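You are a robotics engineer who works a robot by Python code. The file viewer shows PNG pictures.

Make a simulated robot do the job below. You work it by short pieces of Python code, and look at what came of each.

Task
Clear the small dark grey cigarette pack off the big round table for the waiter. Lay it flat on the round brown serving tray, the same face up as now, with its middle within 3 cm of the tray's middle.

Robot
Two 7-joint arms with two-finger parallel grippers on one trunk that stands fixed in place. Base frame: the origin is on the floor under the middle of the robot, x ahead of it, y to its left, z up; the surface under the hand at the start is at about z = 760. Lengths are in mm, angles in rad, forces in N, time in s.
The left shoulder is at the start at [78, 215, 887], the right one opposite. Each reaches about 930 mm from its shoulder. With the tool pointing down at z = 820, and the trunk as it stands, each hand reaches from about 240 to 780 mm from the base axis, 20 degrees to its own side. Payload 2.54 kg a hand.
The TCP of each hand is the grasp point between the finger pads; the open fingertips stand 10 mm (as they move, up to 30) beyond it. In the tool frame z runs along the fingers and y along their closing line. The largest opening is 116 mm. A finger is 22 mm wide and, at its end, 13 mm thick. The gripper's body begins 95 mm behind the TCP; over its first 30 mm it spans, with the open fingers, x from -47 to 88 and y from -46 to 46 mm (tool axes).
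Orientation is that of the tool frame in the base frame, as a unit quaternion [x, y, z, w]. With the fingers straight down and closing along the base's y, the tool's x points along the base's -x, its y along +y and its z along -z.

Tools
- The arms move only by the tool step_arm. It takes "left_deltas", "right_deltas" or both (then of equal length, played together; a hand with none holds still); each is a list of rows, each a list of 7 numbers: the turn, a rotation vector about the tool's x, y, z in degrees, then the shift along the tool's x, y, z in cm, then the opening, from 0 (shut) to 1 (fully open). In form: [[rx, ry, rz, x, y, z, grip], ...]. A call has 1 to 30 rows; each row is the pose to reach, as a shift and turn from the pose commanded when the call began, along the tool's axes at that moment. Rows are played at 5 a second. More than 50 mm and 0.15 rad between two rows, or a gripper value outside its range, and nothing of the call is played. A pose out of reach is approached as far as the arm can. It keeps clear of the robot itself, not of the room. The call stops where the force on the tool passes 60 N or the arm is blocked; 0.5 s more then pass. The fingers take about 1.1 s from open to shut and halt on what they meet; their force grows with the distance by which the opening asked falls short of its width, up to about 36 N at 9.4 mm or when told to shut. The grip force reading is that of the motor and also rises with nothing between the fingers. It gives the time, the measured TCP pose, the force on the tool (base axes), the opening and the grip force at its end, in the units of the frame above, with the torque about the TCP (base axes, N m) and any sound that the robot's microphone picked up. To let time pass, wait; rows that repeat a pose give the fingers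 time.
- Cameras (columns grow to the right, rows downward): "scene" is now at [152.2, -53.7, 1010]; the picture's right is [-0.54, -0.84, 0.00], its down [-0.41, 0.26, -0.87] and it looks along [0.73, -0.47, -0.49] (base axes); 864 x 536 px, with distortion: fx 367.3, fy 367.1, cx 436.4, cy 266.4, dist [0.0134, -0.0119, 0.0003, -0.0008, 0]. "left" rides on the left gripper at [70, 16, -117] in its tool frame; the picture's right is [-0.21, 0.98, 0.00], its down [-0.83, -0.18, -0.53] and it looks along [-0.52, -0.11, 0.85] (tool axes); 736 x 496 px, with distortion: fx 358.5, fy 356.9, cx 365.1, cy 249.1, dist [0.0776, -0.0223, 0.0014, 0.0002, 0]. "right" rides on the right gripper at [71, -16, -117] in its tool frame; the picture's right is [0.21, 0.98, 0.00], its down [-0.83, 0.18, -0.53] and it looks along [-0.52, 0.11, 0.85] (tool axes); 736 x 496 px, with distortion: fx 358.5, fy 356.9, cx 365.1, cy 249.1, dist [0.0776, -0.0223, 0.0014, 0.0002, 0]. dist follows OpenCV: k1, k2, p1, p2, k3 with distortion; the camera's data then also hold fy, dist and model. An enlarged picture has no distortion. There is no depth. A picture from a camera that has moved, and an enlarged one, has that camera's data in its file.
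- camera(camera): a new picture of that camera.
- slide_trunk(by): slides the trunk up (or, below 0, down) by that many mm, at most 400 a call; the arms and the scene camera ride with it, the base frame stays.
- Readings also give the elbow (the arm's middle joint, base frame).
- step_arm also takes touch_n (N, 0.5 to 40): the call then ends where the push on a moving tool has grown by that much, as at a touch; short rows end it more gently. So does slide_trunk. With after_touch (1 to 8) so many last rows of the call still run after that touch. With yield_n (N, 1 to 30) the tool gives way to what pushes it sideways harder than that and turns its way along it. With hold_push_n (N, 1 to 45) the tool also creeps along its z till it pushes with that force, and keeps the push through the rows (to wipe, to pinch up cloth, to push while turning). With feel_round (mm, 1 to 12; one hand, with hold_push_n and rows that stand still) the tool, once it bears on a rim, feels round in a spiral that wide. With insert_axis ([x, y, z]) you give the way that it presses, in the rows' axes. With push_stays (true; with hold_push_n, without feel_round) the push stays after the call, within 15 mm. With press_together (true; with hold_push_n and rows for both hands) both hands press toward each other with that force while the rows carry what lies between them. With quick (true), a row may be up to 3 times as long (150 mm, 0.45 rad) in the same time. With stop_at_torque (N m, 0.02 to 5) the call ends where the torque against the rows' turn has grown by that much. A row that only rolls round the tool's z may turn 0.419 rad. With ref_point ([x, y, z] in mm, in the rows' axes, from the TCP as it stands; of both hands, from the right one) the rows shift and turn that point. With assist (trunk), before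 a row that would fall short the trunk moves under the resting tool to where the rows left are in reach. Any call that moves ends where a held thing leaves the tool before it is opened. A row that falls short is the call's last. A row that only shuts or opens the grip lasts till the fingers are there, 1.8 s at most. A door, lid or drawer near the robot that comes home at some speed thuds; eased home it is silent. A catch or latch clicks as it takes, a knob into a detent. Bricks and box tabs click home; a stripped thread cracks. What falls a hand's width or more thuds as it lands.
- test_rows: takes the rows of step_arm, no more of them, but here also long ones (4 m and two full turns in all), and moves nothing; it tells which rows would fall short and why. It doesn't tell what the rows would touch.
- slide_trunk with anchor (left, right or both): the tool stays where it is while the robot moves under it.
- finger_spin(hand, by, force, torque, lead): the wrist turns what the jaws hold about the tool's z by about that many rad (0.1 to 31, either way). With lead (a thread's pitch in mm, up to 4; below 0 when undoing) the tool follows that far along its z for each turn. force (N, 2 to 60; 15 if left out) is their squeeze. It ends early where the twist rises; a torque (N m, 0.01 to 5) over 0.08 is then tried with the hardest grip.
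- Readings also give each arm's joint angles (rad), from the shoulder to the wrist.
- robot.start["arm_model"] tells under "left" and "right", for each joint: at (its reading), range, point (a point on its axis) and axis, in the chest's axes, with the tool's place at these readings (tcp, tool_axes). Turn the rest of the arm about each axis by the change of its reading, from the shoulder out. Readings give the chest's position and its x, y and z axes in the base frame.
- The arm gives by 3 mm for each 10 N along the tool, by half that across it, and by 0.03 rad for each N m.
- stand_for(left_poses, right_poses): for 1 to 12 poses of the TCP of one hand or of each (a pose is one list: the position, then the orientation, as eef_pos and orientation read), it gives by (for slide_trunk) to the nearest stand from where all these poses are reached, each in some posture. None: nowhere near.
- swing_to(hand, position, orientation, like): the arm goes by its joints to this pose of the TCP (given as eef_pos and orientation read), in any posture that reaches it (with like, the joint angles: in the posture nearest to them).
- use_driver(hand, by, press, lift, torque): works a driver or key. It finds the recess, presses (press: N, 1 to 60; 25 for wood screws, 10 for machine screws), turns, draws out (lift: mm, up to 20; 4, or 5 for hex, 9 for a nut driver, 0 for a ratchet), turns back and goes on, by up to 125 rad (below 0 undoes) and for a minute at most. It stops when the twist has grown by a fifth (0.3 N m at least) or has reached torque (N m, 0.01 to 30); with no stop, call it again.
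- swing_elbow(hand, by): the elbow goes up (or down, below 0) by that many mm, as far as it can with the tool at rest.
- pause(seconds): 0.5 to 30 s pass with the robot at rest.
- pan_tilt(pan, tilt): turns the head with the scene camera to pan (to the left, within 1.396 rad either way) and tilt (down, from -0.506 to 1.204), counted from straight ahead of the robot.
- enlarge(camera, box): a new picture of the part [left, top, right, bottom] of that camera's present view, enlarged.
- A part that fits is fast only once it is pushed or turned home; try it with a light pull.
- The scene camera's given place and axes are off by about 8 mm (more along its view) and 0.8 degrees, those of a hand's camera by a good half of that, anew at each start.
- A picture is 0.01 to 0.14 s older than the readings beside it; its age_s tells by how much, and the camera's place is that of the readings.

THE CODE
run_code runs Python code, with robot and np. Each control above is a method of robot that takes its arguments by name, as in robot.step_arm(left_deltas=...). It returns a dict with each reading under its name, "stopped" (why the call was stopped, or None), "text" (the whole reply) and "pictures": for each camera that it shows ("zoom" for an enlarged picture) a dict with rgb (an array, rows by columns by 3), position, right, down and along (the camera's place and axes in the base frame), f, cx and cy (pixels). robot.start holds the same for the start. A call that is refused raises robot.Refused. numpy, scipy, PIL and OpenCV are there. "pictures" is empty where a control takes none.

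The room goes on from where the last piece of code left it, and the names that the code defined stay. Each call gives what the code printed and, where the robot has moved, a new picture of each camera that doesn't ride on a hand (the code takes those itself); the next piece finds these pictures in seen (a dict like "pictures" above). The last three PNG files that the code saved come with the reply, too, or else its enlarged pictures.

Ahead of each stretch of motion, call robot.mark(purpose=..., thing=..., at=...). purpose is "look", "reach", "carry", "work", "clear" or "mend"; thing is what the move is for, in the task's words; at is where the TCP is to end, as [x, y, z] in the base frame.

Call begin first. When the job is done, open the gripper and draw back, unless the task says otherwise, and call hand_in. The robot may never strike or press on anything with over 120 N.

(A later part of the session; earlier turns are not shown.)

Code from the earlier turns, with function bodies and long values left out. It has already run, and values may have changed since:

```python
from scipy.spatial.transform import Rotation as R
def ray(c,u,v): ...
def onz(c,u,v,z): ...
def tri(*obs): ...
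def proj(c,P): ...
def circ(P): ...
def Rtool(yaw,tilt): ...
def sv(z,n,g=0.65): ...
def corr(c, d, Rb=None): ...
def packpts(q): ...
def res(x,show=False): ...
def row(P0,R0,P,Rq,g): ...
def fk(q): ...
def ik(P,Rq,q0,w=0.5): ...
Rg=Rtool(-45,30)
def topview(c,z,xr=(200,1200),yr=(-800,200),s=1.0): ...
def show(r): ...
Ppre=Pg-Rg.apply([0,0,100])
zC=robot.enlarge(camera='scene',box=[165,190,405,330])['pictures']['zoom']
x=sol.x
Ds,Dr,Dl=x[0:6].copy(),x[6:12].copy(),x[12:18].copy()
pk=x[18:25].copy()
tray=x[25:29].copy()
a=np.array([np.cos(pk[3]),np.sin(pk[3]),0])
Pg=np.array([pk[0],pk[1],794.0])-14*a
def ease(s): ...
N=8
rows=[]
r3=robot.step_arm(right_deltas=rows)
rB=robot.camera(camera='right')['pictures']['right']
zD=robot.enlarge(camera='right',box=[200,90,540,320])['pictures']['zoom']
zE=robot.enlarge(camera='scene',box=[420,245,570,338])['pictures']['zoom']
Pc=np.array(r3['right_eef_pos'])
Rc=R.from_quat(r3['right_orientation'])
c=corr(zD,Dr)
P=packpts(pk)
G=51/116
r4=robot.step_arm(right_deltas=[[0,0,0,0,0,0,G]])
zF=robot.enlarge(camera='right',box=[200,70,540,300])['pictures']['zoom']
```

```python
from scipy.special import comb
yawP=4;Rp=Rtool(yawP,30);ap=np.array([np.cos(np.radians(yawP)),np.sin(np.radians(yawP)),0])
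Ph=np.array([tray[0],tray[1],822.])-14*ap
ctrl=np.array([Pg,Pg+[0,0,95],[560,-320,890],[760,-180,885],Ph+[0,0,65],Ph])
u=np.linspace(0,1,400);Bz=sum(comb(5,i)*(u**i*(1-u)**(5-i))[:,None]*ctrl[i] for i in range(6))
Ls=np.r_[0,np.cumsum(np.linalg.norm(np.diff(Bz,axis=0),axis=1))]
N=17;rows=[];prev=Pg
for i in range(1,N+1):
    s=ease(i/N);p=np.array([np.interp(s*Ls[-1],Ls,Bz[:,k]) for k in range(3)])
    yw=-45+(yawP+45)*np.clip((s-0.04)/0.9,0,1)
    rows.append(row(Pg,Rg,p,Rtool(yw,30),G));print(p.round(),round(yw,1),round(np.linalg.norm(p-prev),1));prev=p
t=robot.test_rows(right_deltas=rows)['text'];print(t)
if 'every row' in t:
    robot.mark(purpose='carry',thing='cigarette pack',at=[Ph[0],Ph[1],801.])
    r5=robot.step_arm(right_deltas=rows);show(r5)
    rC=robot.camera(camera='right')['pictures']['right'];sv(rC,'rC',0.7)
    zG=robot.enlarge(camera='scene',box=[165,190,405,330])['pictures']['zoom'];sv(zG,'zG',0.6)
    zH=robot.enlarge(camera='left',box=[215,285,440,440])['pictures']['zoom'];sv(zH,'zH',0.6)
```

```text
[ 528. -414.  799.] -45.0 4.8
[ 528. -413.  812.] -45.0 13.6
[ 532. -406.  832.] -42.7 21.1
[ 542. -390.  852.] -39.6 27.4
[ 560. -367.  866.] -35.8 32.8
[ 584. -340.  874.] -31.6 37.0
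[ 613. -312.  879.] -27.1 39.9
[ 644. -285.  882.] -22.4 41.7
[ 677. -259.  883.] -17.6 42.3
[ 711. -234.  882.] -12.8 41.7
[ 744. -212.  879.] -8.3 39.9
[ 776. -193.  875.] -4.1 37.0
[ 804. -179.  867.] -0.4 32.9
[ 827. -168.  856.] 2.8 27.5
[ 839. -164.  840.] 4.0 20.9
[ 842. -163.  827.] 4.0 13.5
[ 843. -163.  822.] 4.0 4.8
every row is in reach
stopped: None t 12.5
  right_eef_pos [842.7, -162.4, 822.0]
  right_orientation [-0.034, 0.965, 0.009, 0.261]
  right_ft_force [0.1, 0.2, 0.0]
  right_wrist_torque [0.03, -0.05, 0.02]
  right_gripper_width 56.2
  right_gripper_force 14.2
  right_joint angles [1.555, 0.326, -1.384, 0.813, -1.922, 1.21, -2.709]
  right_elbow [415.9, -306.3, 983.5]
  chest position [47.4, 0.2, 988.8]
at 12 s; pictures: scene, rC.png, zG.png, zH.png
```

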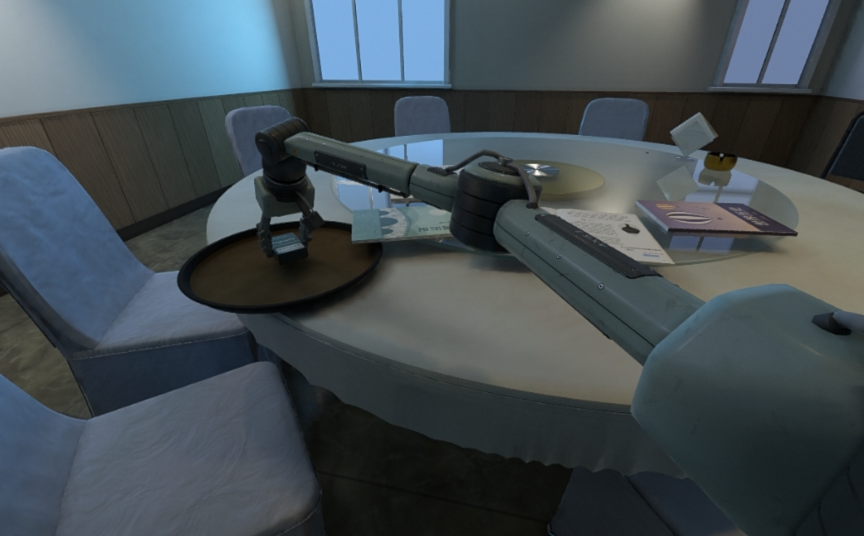

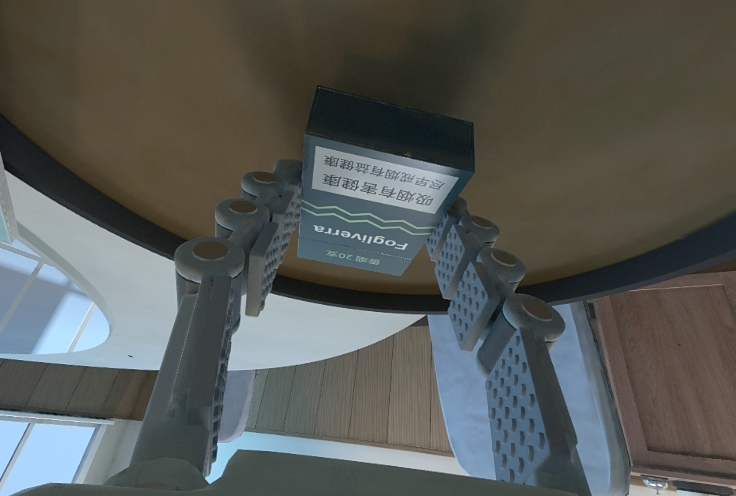

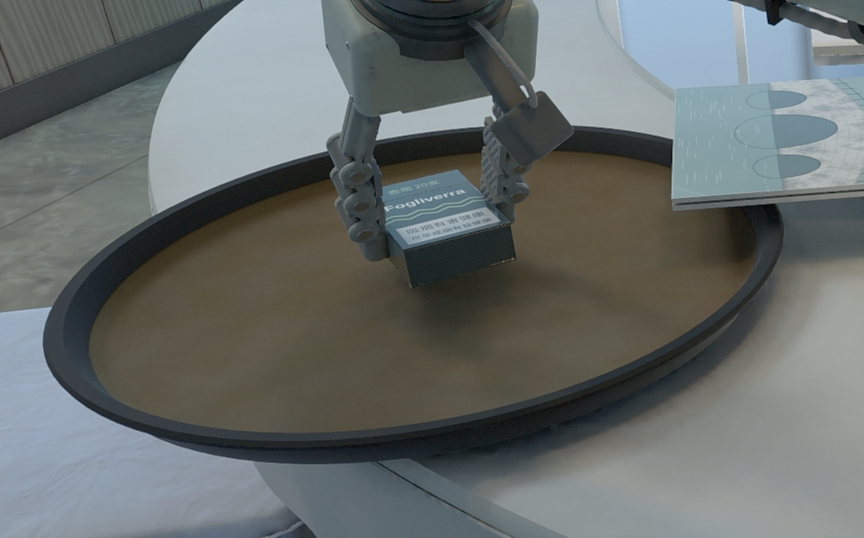

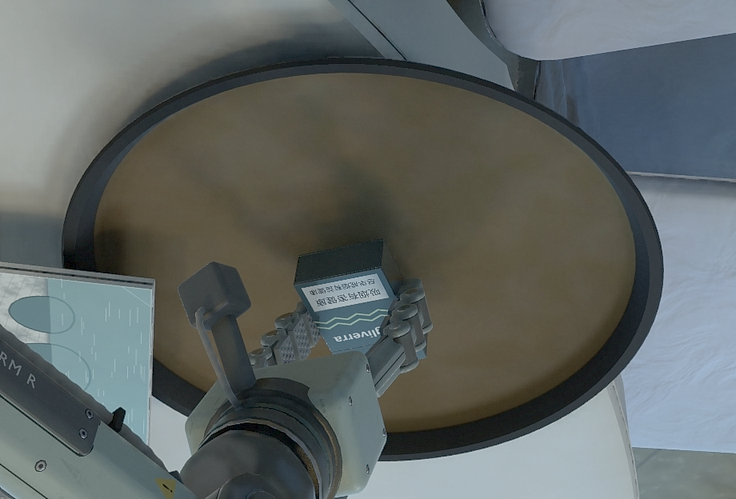

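```python
P5=np.array(r5['right_eef_pos']);R5=R.from_quat(r5['right_orientation'])
Pt={k:Rc.inv().apply(v-Pc) for k,v in packpts(pk).items()}
for k in ('nlb','nrb','nl','nr','fr','flb'):
    w=P5+R5.apply(Pt[k]);print(k,w,proj(corr(zG,Ds),w)[0],proj(corr(zH,Dl),w)[0])
rimH=[(62,245),(80,185),(140,120),(240,76),(350,63),(480,80),(580,130),(640,196),(663,268),(640,345),(560,418),(480,450),(410,460),(160,402)]
print(circ(np.array([onz(corr(zH,Dl),*q,tray[2]) for q in rimH])))
print([np.linalg.norm(onz(corr(rC,Dr),*q,tray[2])[:2]-tray[:2]) for q in [(5,165),(100,232),(170,262),(300,299),(400,314),(600,296),(730,259)]])
for z in (763,766,770):print(z,[np.linalg.norm(onz(corr(rC,Dr),*q,z)[:2]-tray[:2]).round() for q in [(2,114),(100,195),(180,236),(300,280),(420,294),(600,268),(733,213)]])
edge=np.array([onz(corr(zC,Ds),*u,757) for u in ((148,170),(175,70),(430,470),(540,530))]+[onz(corr(zH,Dl),*u,757) for u in ((612,385),(630,480),(380,55),(330,3))]);print(edge,circ(edge)); cc=circ(edge);print('tray middle inside the edge by',cc[1]-np.linalg.norm(cc[0]-tray[:2]))
```

```text
nlb [ 810.711 -136.534  788.529] [413.139 288.496] [380.554 234.214]
nrb [ 814.806 -192.272  788.372] [517.733 259.838] [295.483 251.696]
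nl [ 810.532 -136.611  811.111] [404.57  250.129] [377.637 263.819]
nr [ 814.627 -192.349  810.953] [511.095 222.619] [290.315 281.424]
fr [ 902.79  -185.874  811.671] [457.78  169.674] [340.821 369.367]
flb [ 898.874 -130.059  789.247] [366.488 228.884] [425.052 323.694]
(array([ 859.831, -159.972]), np.float64(190.1940297700929), array([-0.065, -0.327,  0.102, -0.254, -0.599,  1.47 ,  0.679, -0.669,
       -0.153, -1.081, -0.369,  1.265,  0.135, -0.151]))
[np.float64(188.8299754635566), np.float64(202.58781431348075), np.float64(200.88372391790455), np.float64(194.57780631315273), np.float64(199.08558138009042), np.float64(192.81037825346152), np.float64(192.63025382535872)]
763 [np.float64(193.0), np.float64(203.0), np.float64(202.0), np.float64(209.0), np.float64(207.0), np.float64(200.0), np.float64(194.0)]
766 [np.float64(188.0), np.float64(197.0), np.float64(195.0), np.float64(201.0), np.float64(199.0), np.float64(194.0), np.float64(189.0)]
770 [np.float64(182.0), np.float64(189.0), np.float64(186.0), np.float64(191.0), np.float64(189.0), np.float64(186.0), np.float64(183.0)]
[[1151.281  -29.027  757.   ]
 [1377.708  -63.869  757.   ]
 [ 685.68  -111.066  757.   ]
 [ 615.232 -140.659  757.   ]
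 [1037.145  -25.396  757.   ]
 [1160.112  -30.468  757.   ]
 [ 697.295 -108.863  757.   ]
 [ 654.027 -126.51   757.   ]] (array([ 1098.449, -1081.099]), np.float64(1054.3046177376661), array([-0.908,  0.562, -0.103,  3.015,  3.177, -1.865, -2.56 , -1.333]))
tray middle inside the edge by 103.60769363455518
at 12 s; pictures: none, as the robot has not moved
```

```python
zs=[818,814,811]+list(np.arange(809,792,-1.5))
rows=[]
for i,z in enumerate(zs):
    s=min(1,(i+1)/3)
    rows.append(row(Ph,Rp,[Ph[0]+1.5*s,Ph[1]+0.5*s,z],Rtool(yawP,30-0.4*s),G))
robot.mark(purpose='carry',thing='cigarette pack',at=[Ph[0]+1.5,Ph[1]+0.5,801.])
r6=robot.step_arm(right_deltas=rows,touch_n=2.0);show(r6);print(r6['text'][:300])
rD=robot.camera(camera='right')['pictures']['right'];sv(rD,'rD',0.7)
zI=robot.enlarge(camera='scene',box=[220,215,360,302])['pictures']['zoom'];sv(zI,'zI',0.55)
```

```text
stopped: stopped in row 14 (right hand): the force on the tool changed by as much as was asked; the commanded pose now lies on the row's line, as far along as the tool got t 15.8
  right_eef_pos [843.7, -162.3, 798.8]
  right_orientation [-0.035, 0.966, 0.008, 0.255]
  right_ft_force [0.3, 0.1, -0.6]
  right_wrist_torque [-0.01, -0.07, 0.01]
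  right_gripper_width 56.2
  right_gripper_force 13.8
  right_joint angles [1.527, 0.314, -1.395, 0.789, -1.923, 1.183, -2.714]
  right_elbow [416.7, -305.3, 974.4]
  chest position [47.3, 0.3, 988.8]
t: 15.8
left_eef_pos: [333.4, 25.2, 1166.8]
left_orientation: [-0.001, 1.0, -0.001, 0.0]
left_ft_force: [-0.1, -0.4, -0.1]
left_wrist_torque: [-0.02, -0.02, -0.03]
left_gripper_width: 116.0
left_gripper_force: 0.1
left_joint angles: [2.431, 0.372, -1.356, 1.546, -0.693, 2.009, -1.663]
left_elbow: [2
at 16 s; pictures: scene, rD.png, zI.png
```

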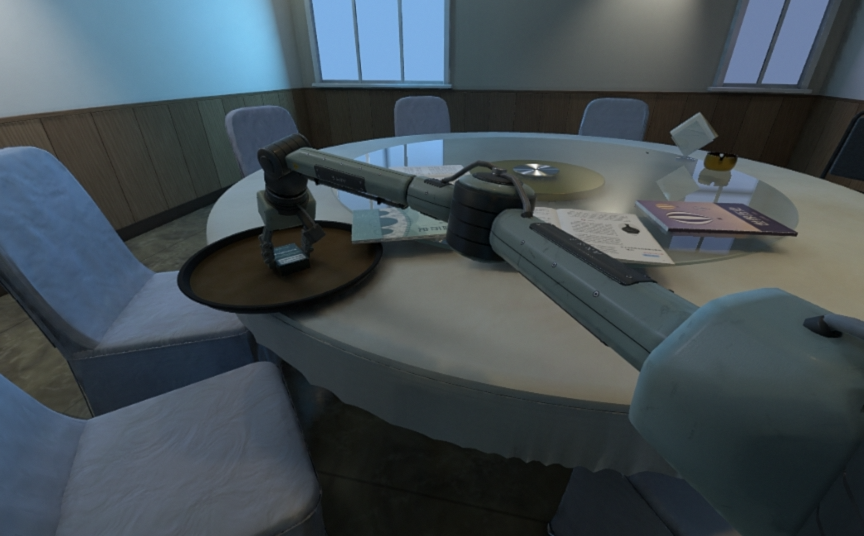

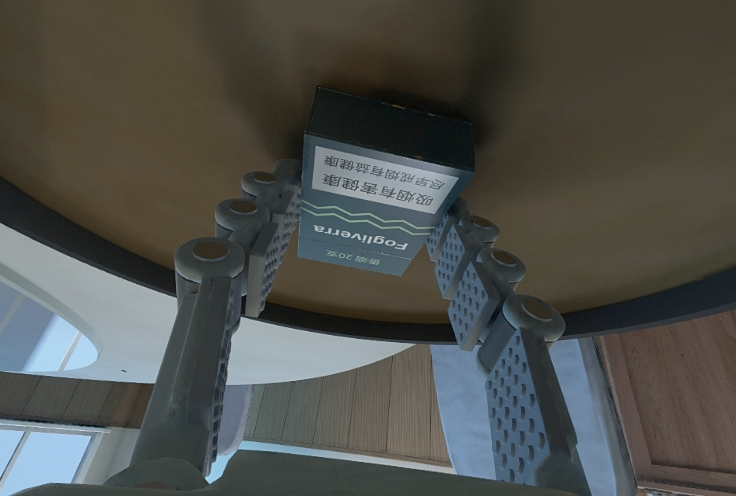

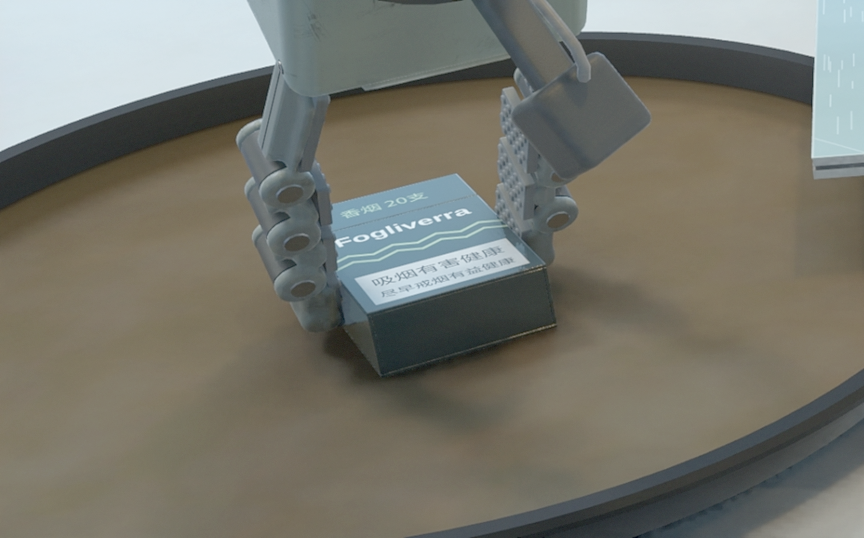

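```python
P6=np.array(r6['right_eef_pos']);R6=R.from_quat(r6['right_orientation'])
Pe=P6+np.array([-95,-7,135.])
rows=[[0,0,0,0,0,0,0.68]]
N=7
for i in range(1,N+1):
    s=ease(i/N);rows.append(row(P6,R6,P6+(Pe-P6)*s,R6,min(1,0.68+0.32*i/5)))
robot.mark(purpose='clear',thing='cigarette pack',at=Pe.tolist())
r7=robot.step_arm(right_deltas=rows);show(r7);print([l for l in r7['text'].split('\n') if 'sound' in l or 'heard' in l])
rE=robot.camera(camera='right')['pictures']['right'];sv(rE,'rE',0.7)
zJ=robot.enlarge(camera='scene',box=[165,190,405,330])['pictures']['zoom'];sv(zJ,'zJ',0.6)
```

```text
stopped: None t 18.2
  right_eef_pos [749.0, -170.4, 933.3]
  right_orientation [-0.033, 0.966, 0.009, 0.256]
  right_ft_force [-0.4, 0.1, -0.3]
  right_wrist_torque [0.0, 0.01, 0.02]
  right_gripper_width 115.6
  right_gripper_force 0.2
  right_joint angles [1.702, 0.559, -1.346, 1.29, -1.862, 1.47, -2.496]
  right_elbow [382.7, -384.1, 1033.8]
  chest position [47.4, 0.3, 988.8]
[]
at 18 s; pictures: scene, rE.png, zJ.png
```

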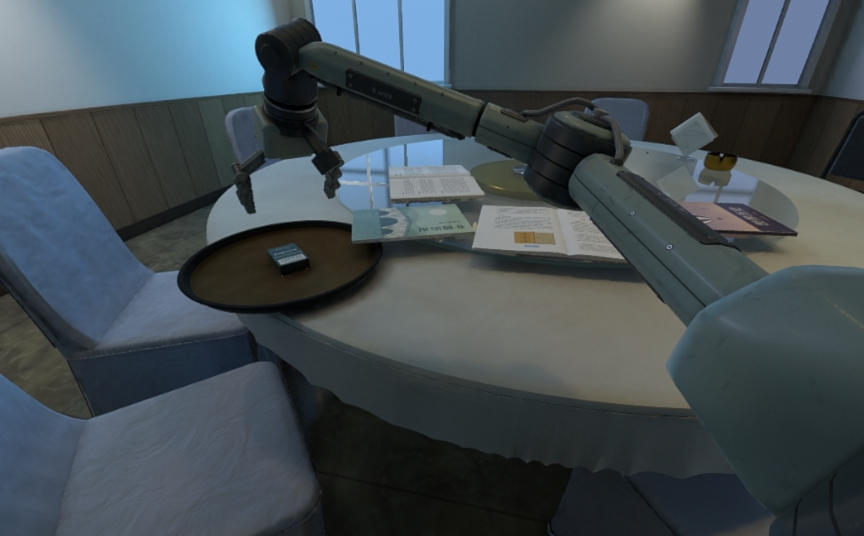

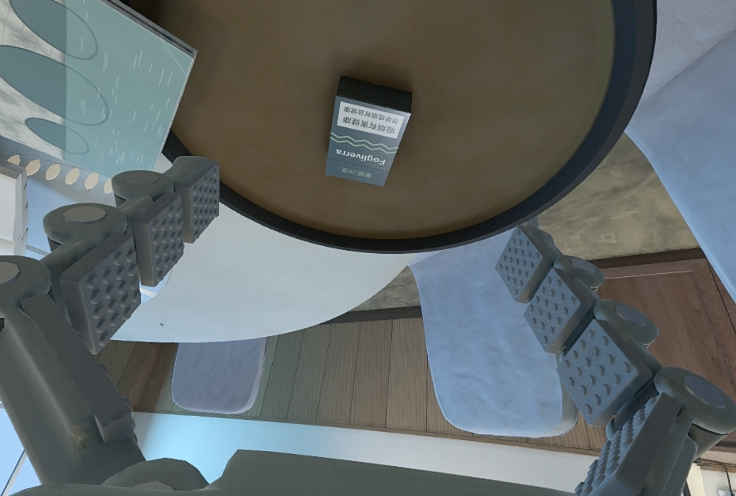

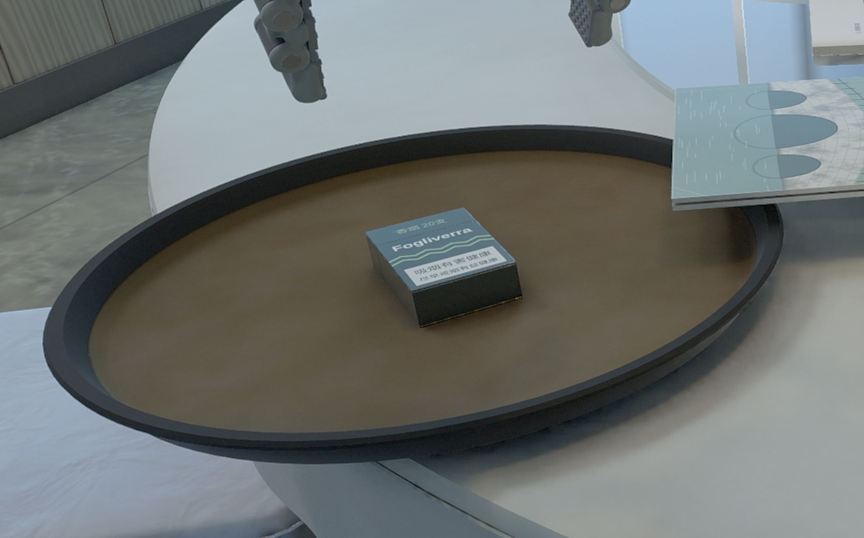

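```python
for c,cor,rim in ((corr(zJ,Ds),[(365,232),(464,207),(517,261),(413,291)],[(43,342),(61,291),(151,217),(271,168),(400,136),(520,125),(640,132),(784,230),(300,440),(101,407),(500,414),(700,335)]),
                  (corr(rE,Dr),[(336,96),(411,113),(384,186),(325,174)],[(655,20),(646,80),(624,131),(560,199),(480,239),(390,253),(300,241),(230,208)])):
    m=np.mean([onz(c,*u,788) for u in cor],0);cc=circ(np.array([onz(c,*u,787) for u in rim]));print(m,cc[:2],'offset',np.linalg.norm(m[:2]-cc[0]))
```

```text
[ 855.975 -160.296  788.   ] (array([ 855.802, -161.475]), np.float64(189.0033166067532)) offset 1.1921559655808767
[ 856.886 -160.714  788.   ] (array([ 855.57 , -164.096]), np.float64(190.5763943273257)) offset 3.629627474076136
at 18 s; pictures: none, as the robot has not moved
```

Request:
hand_in()

```text
Handed in.
```

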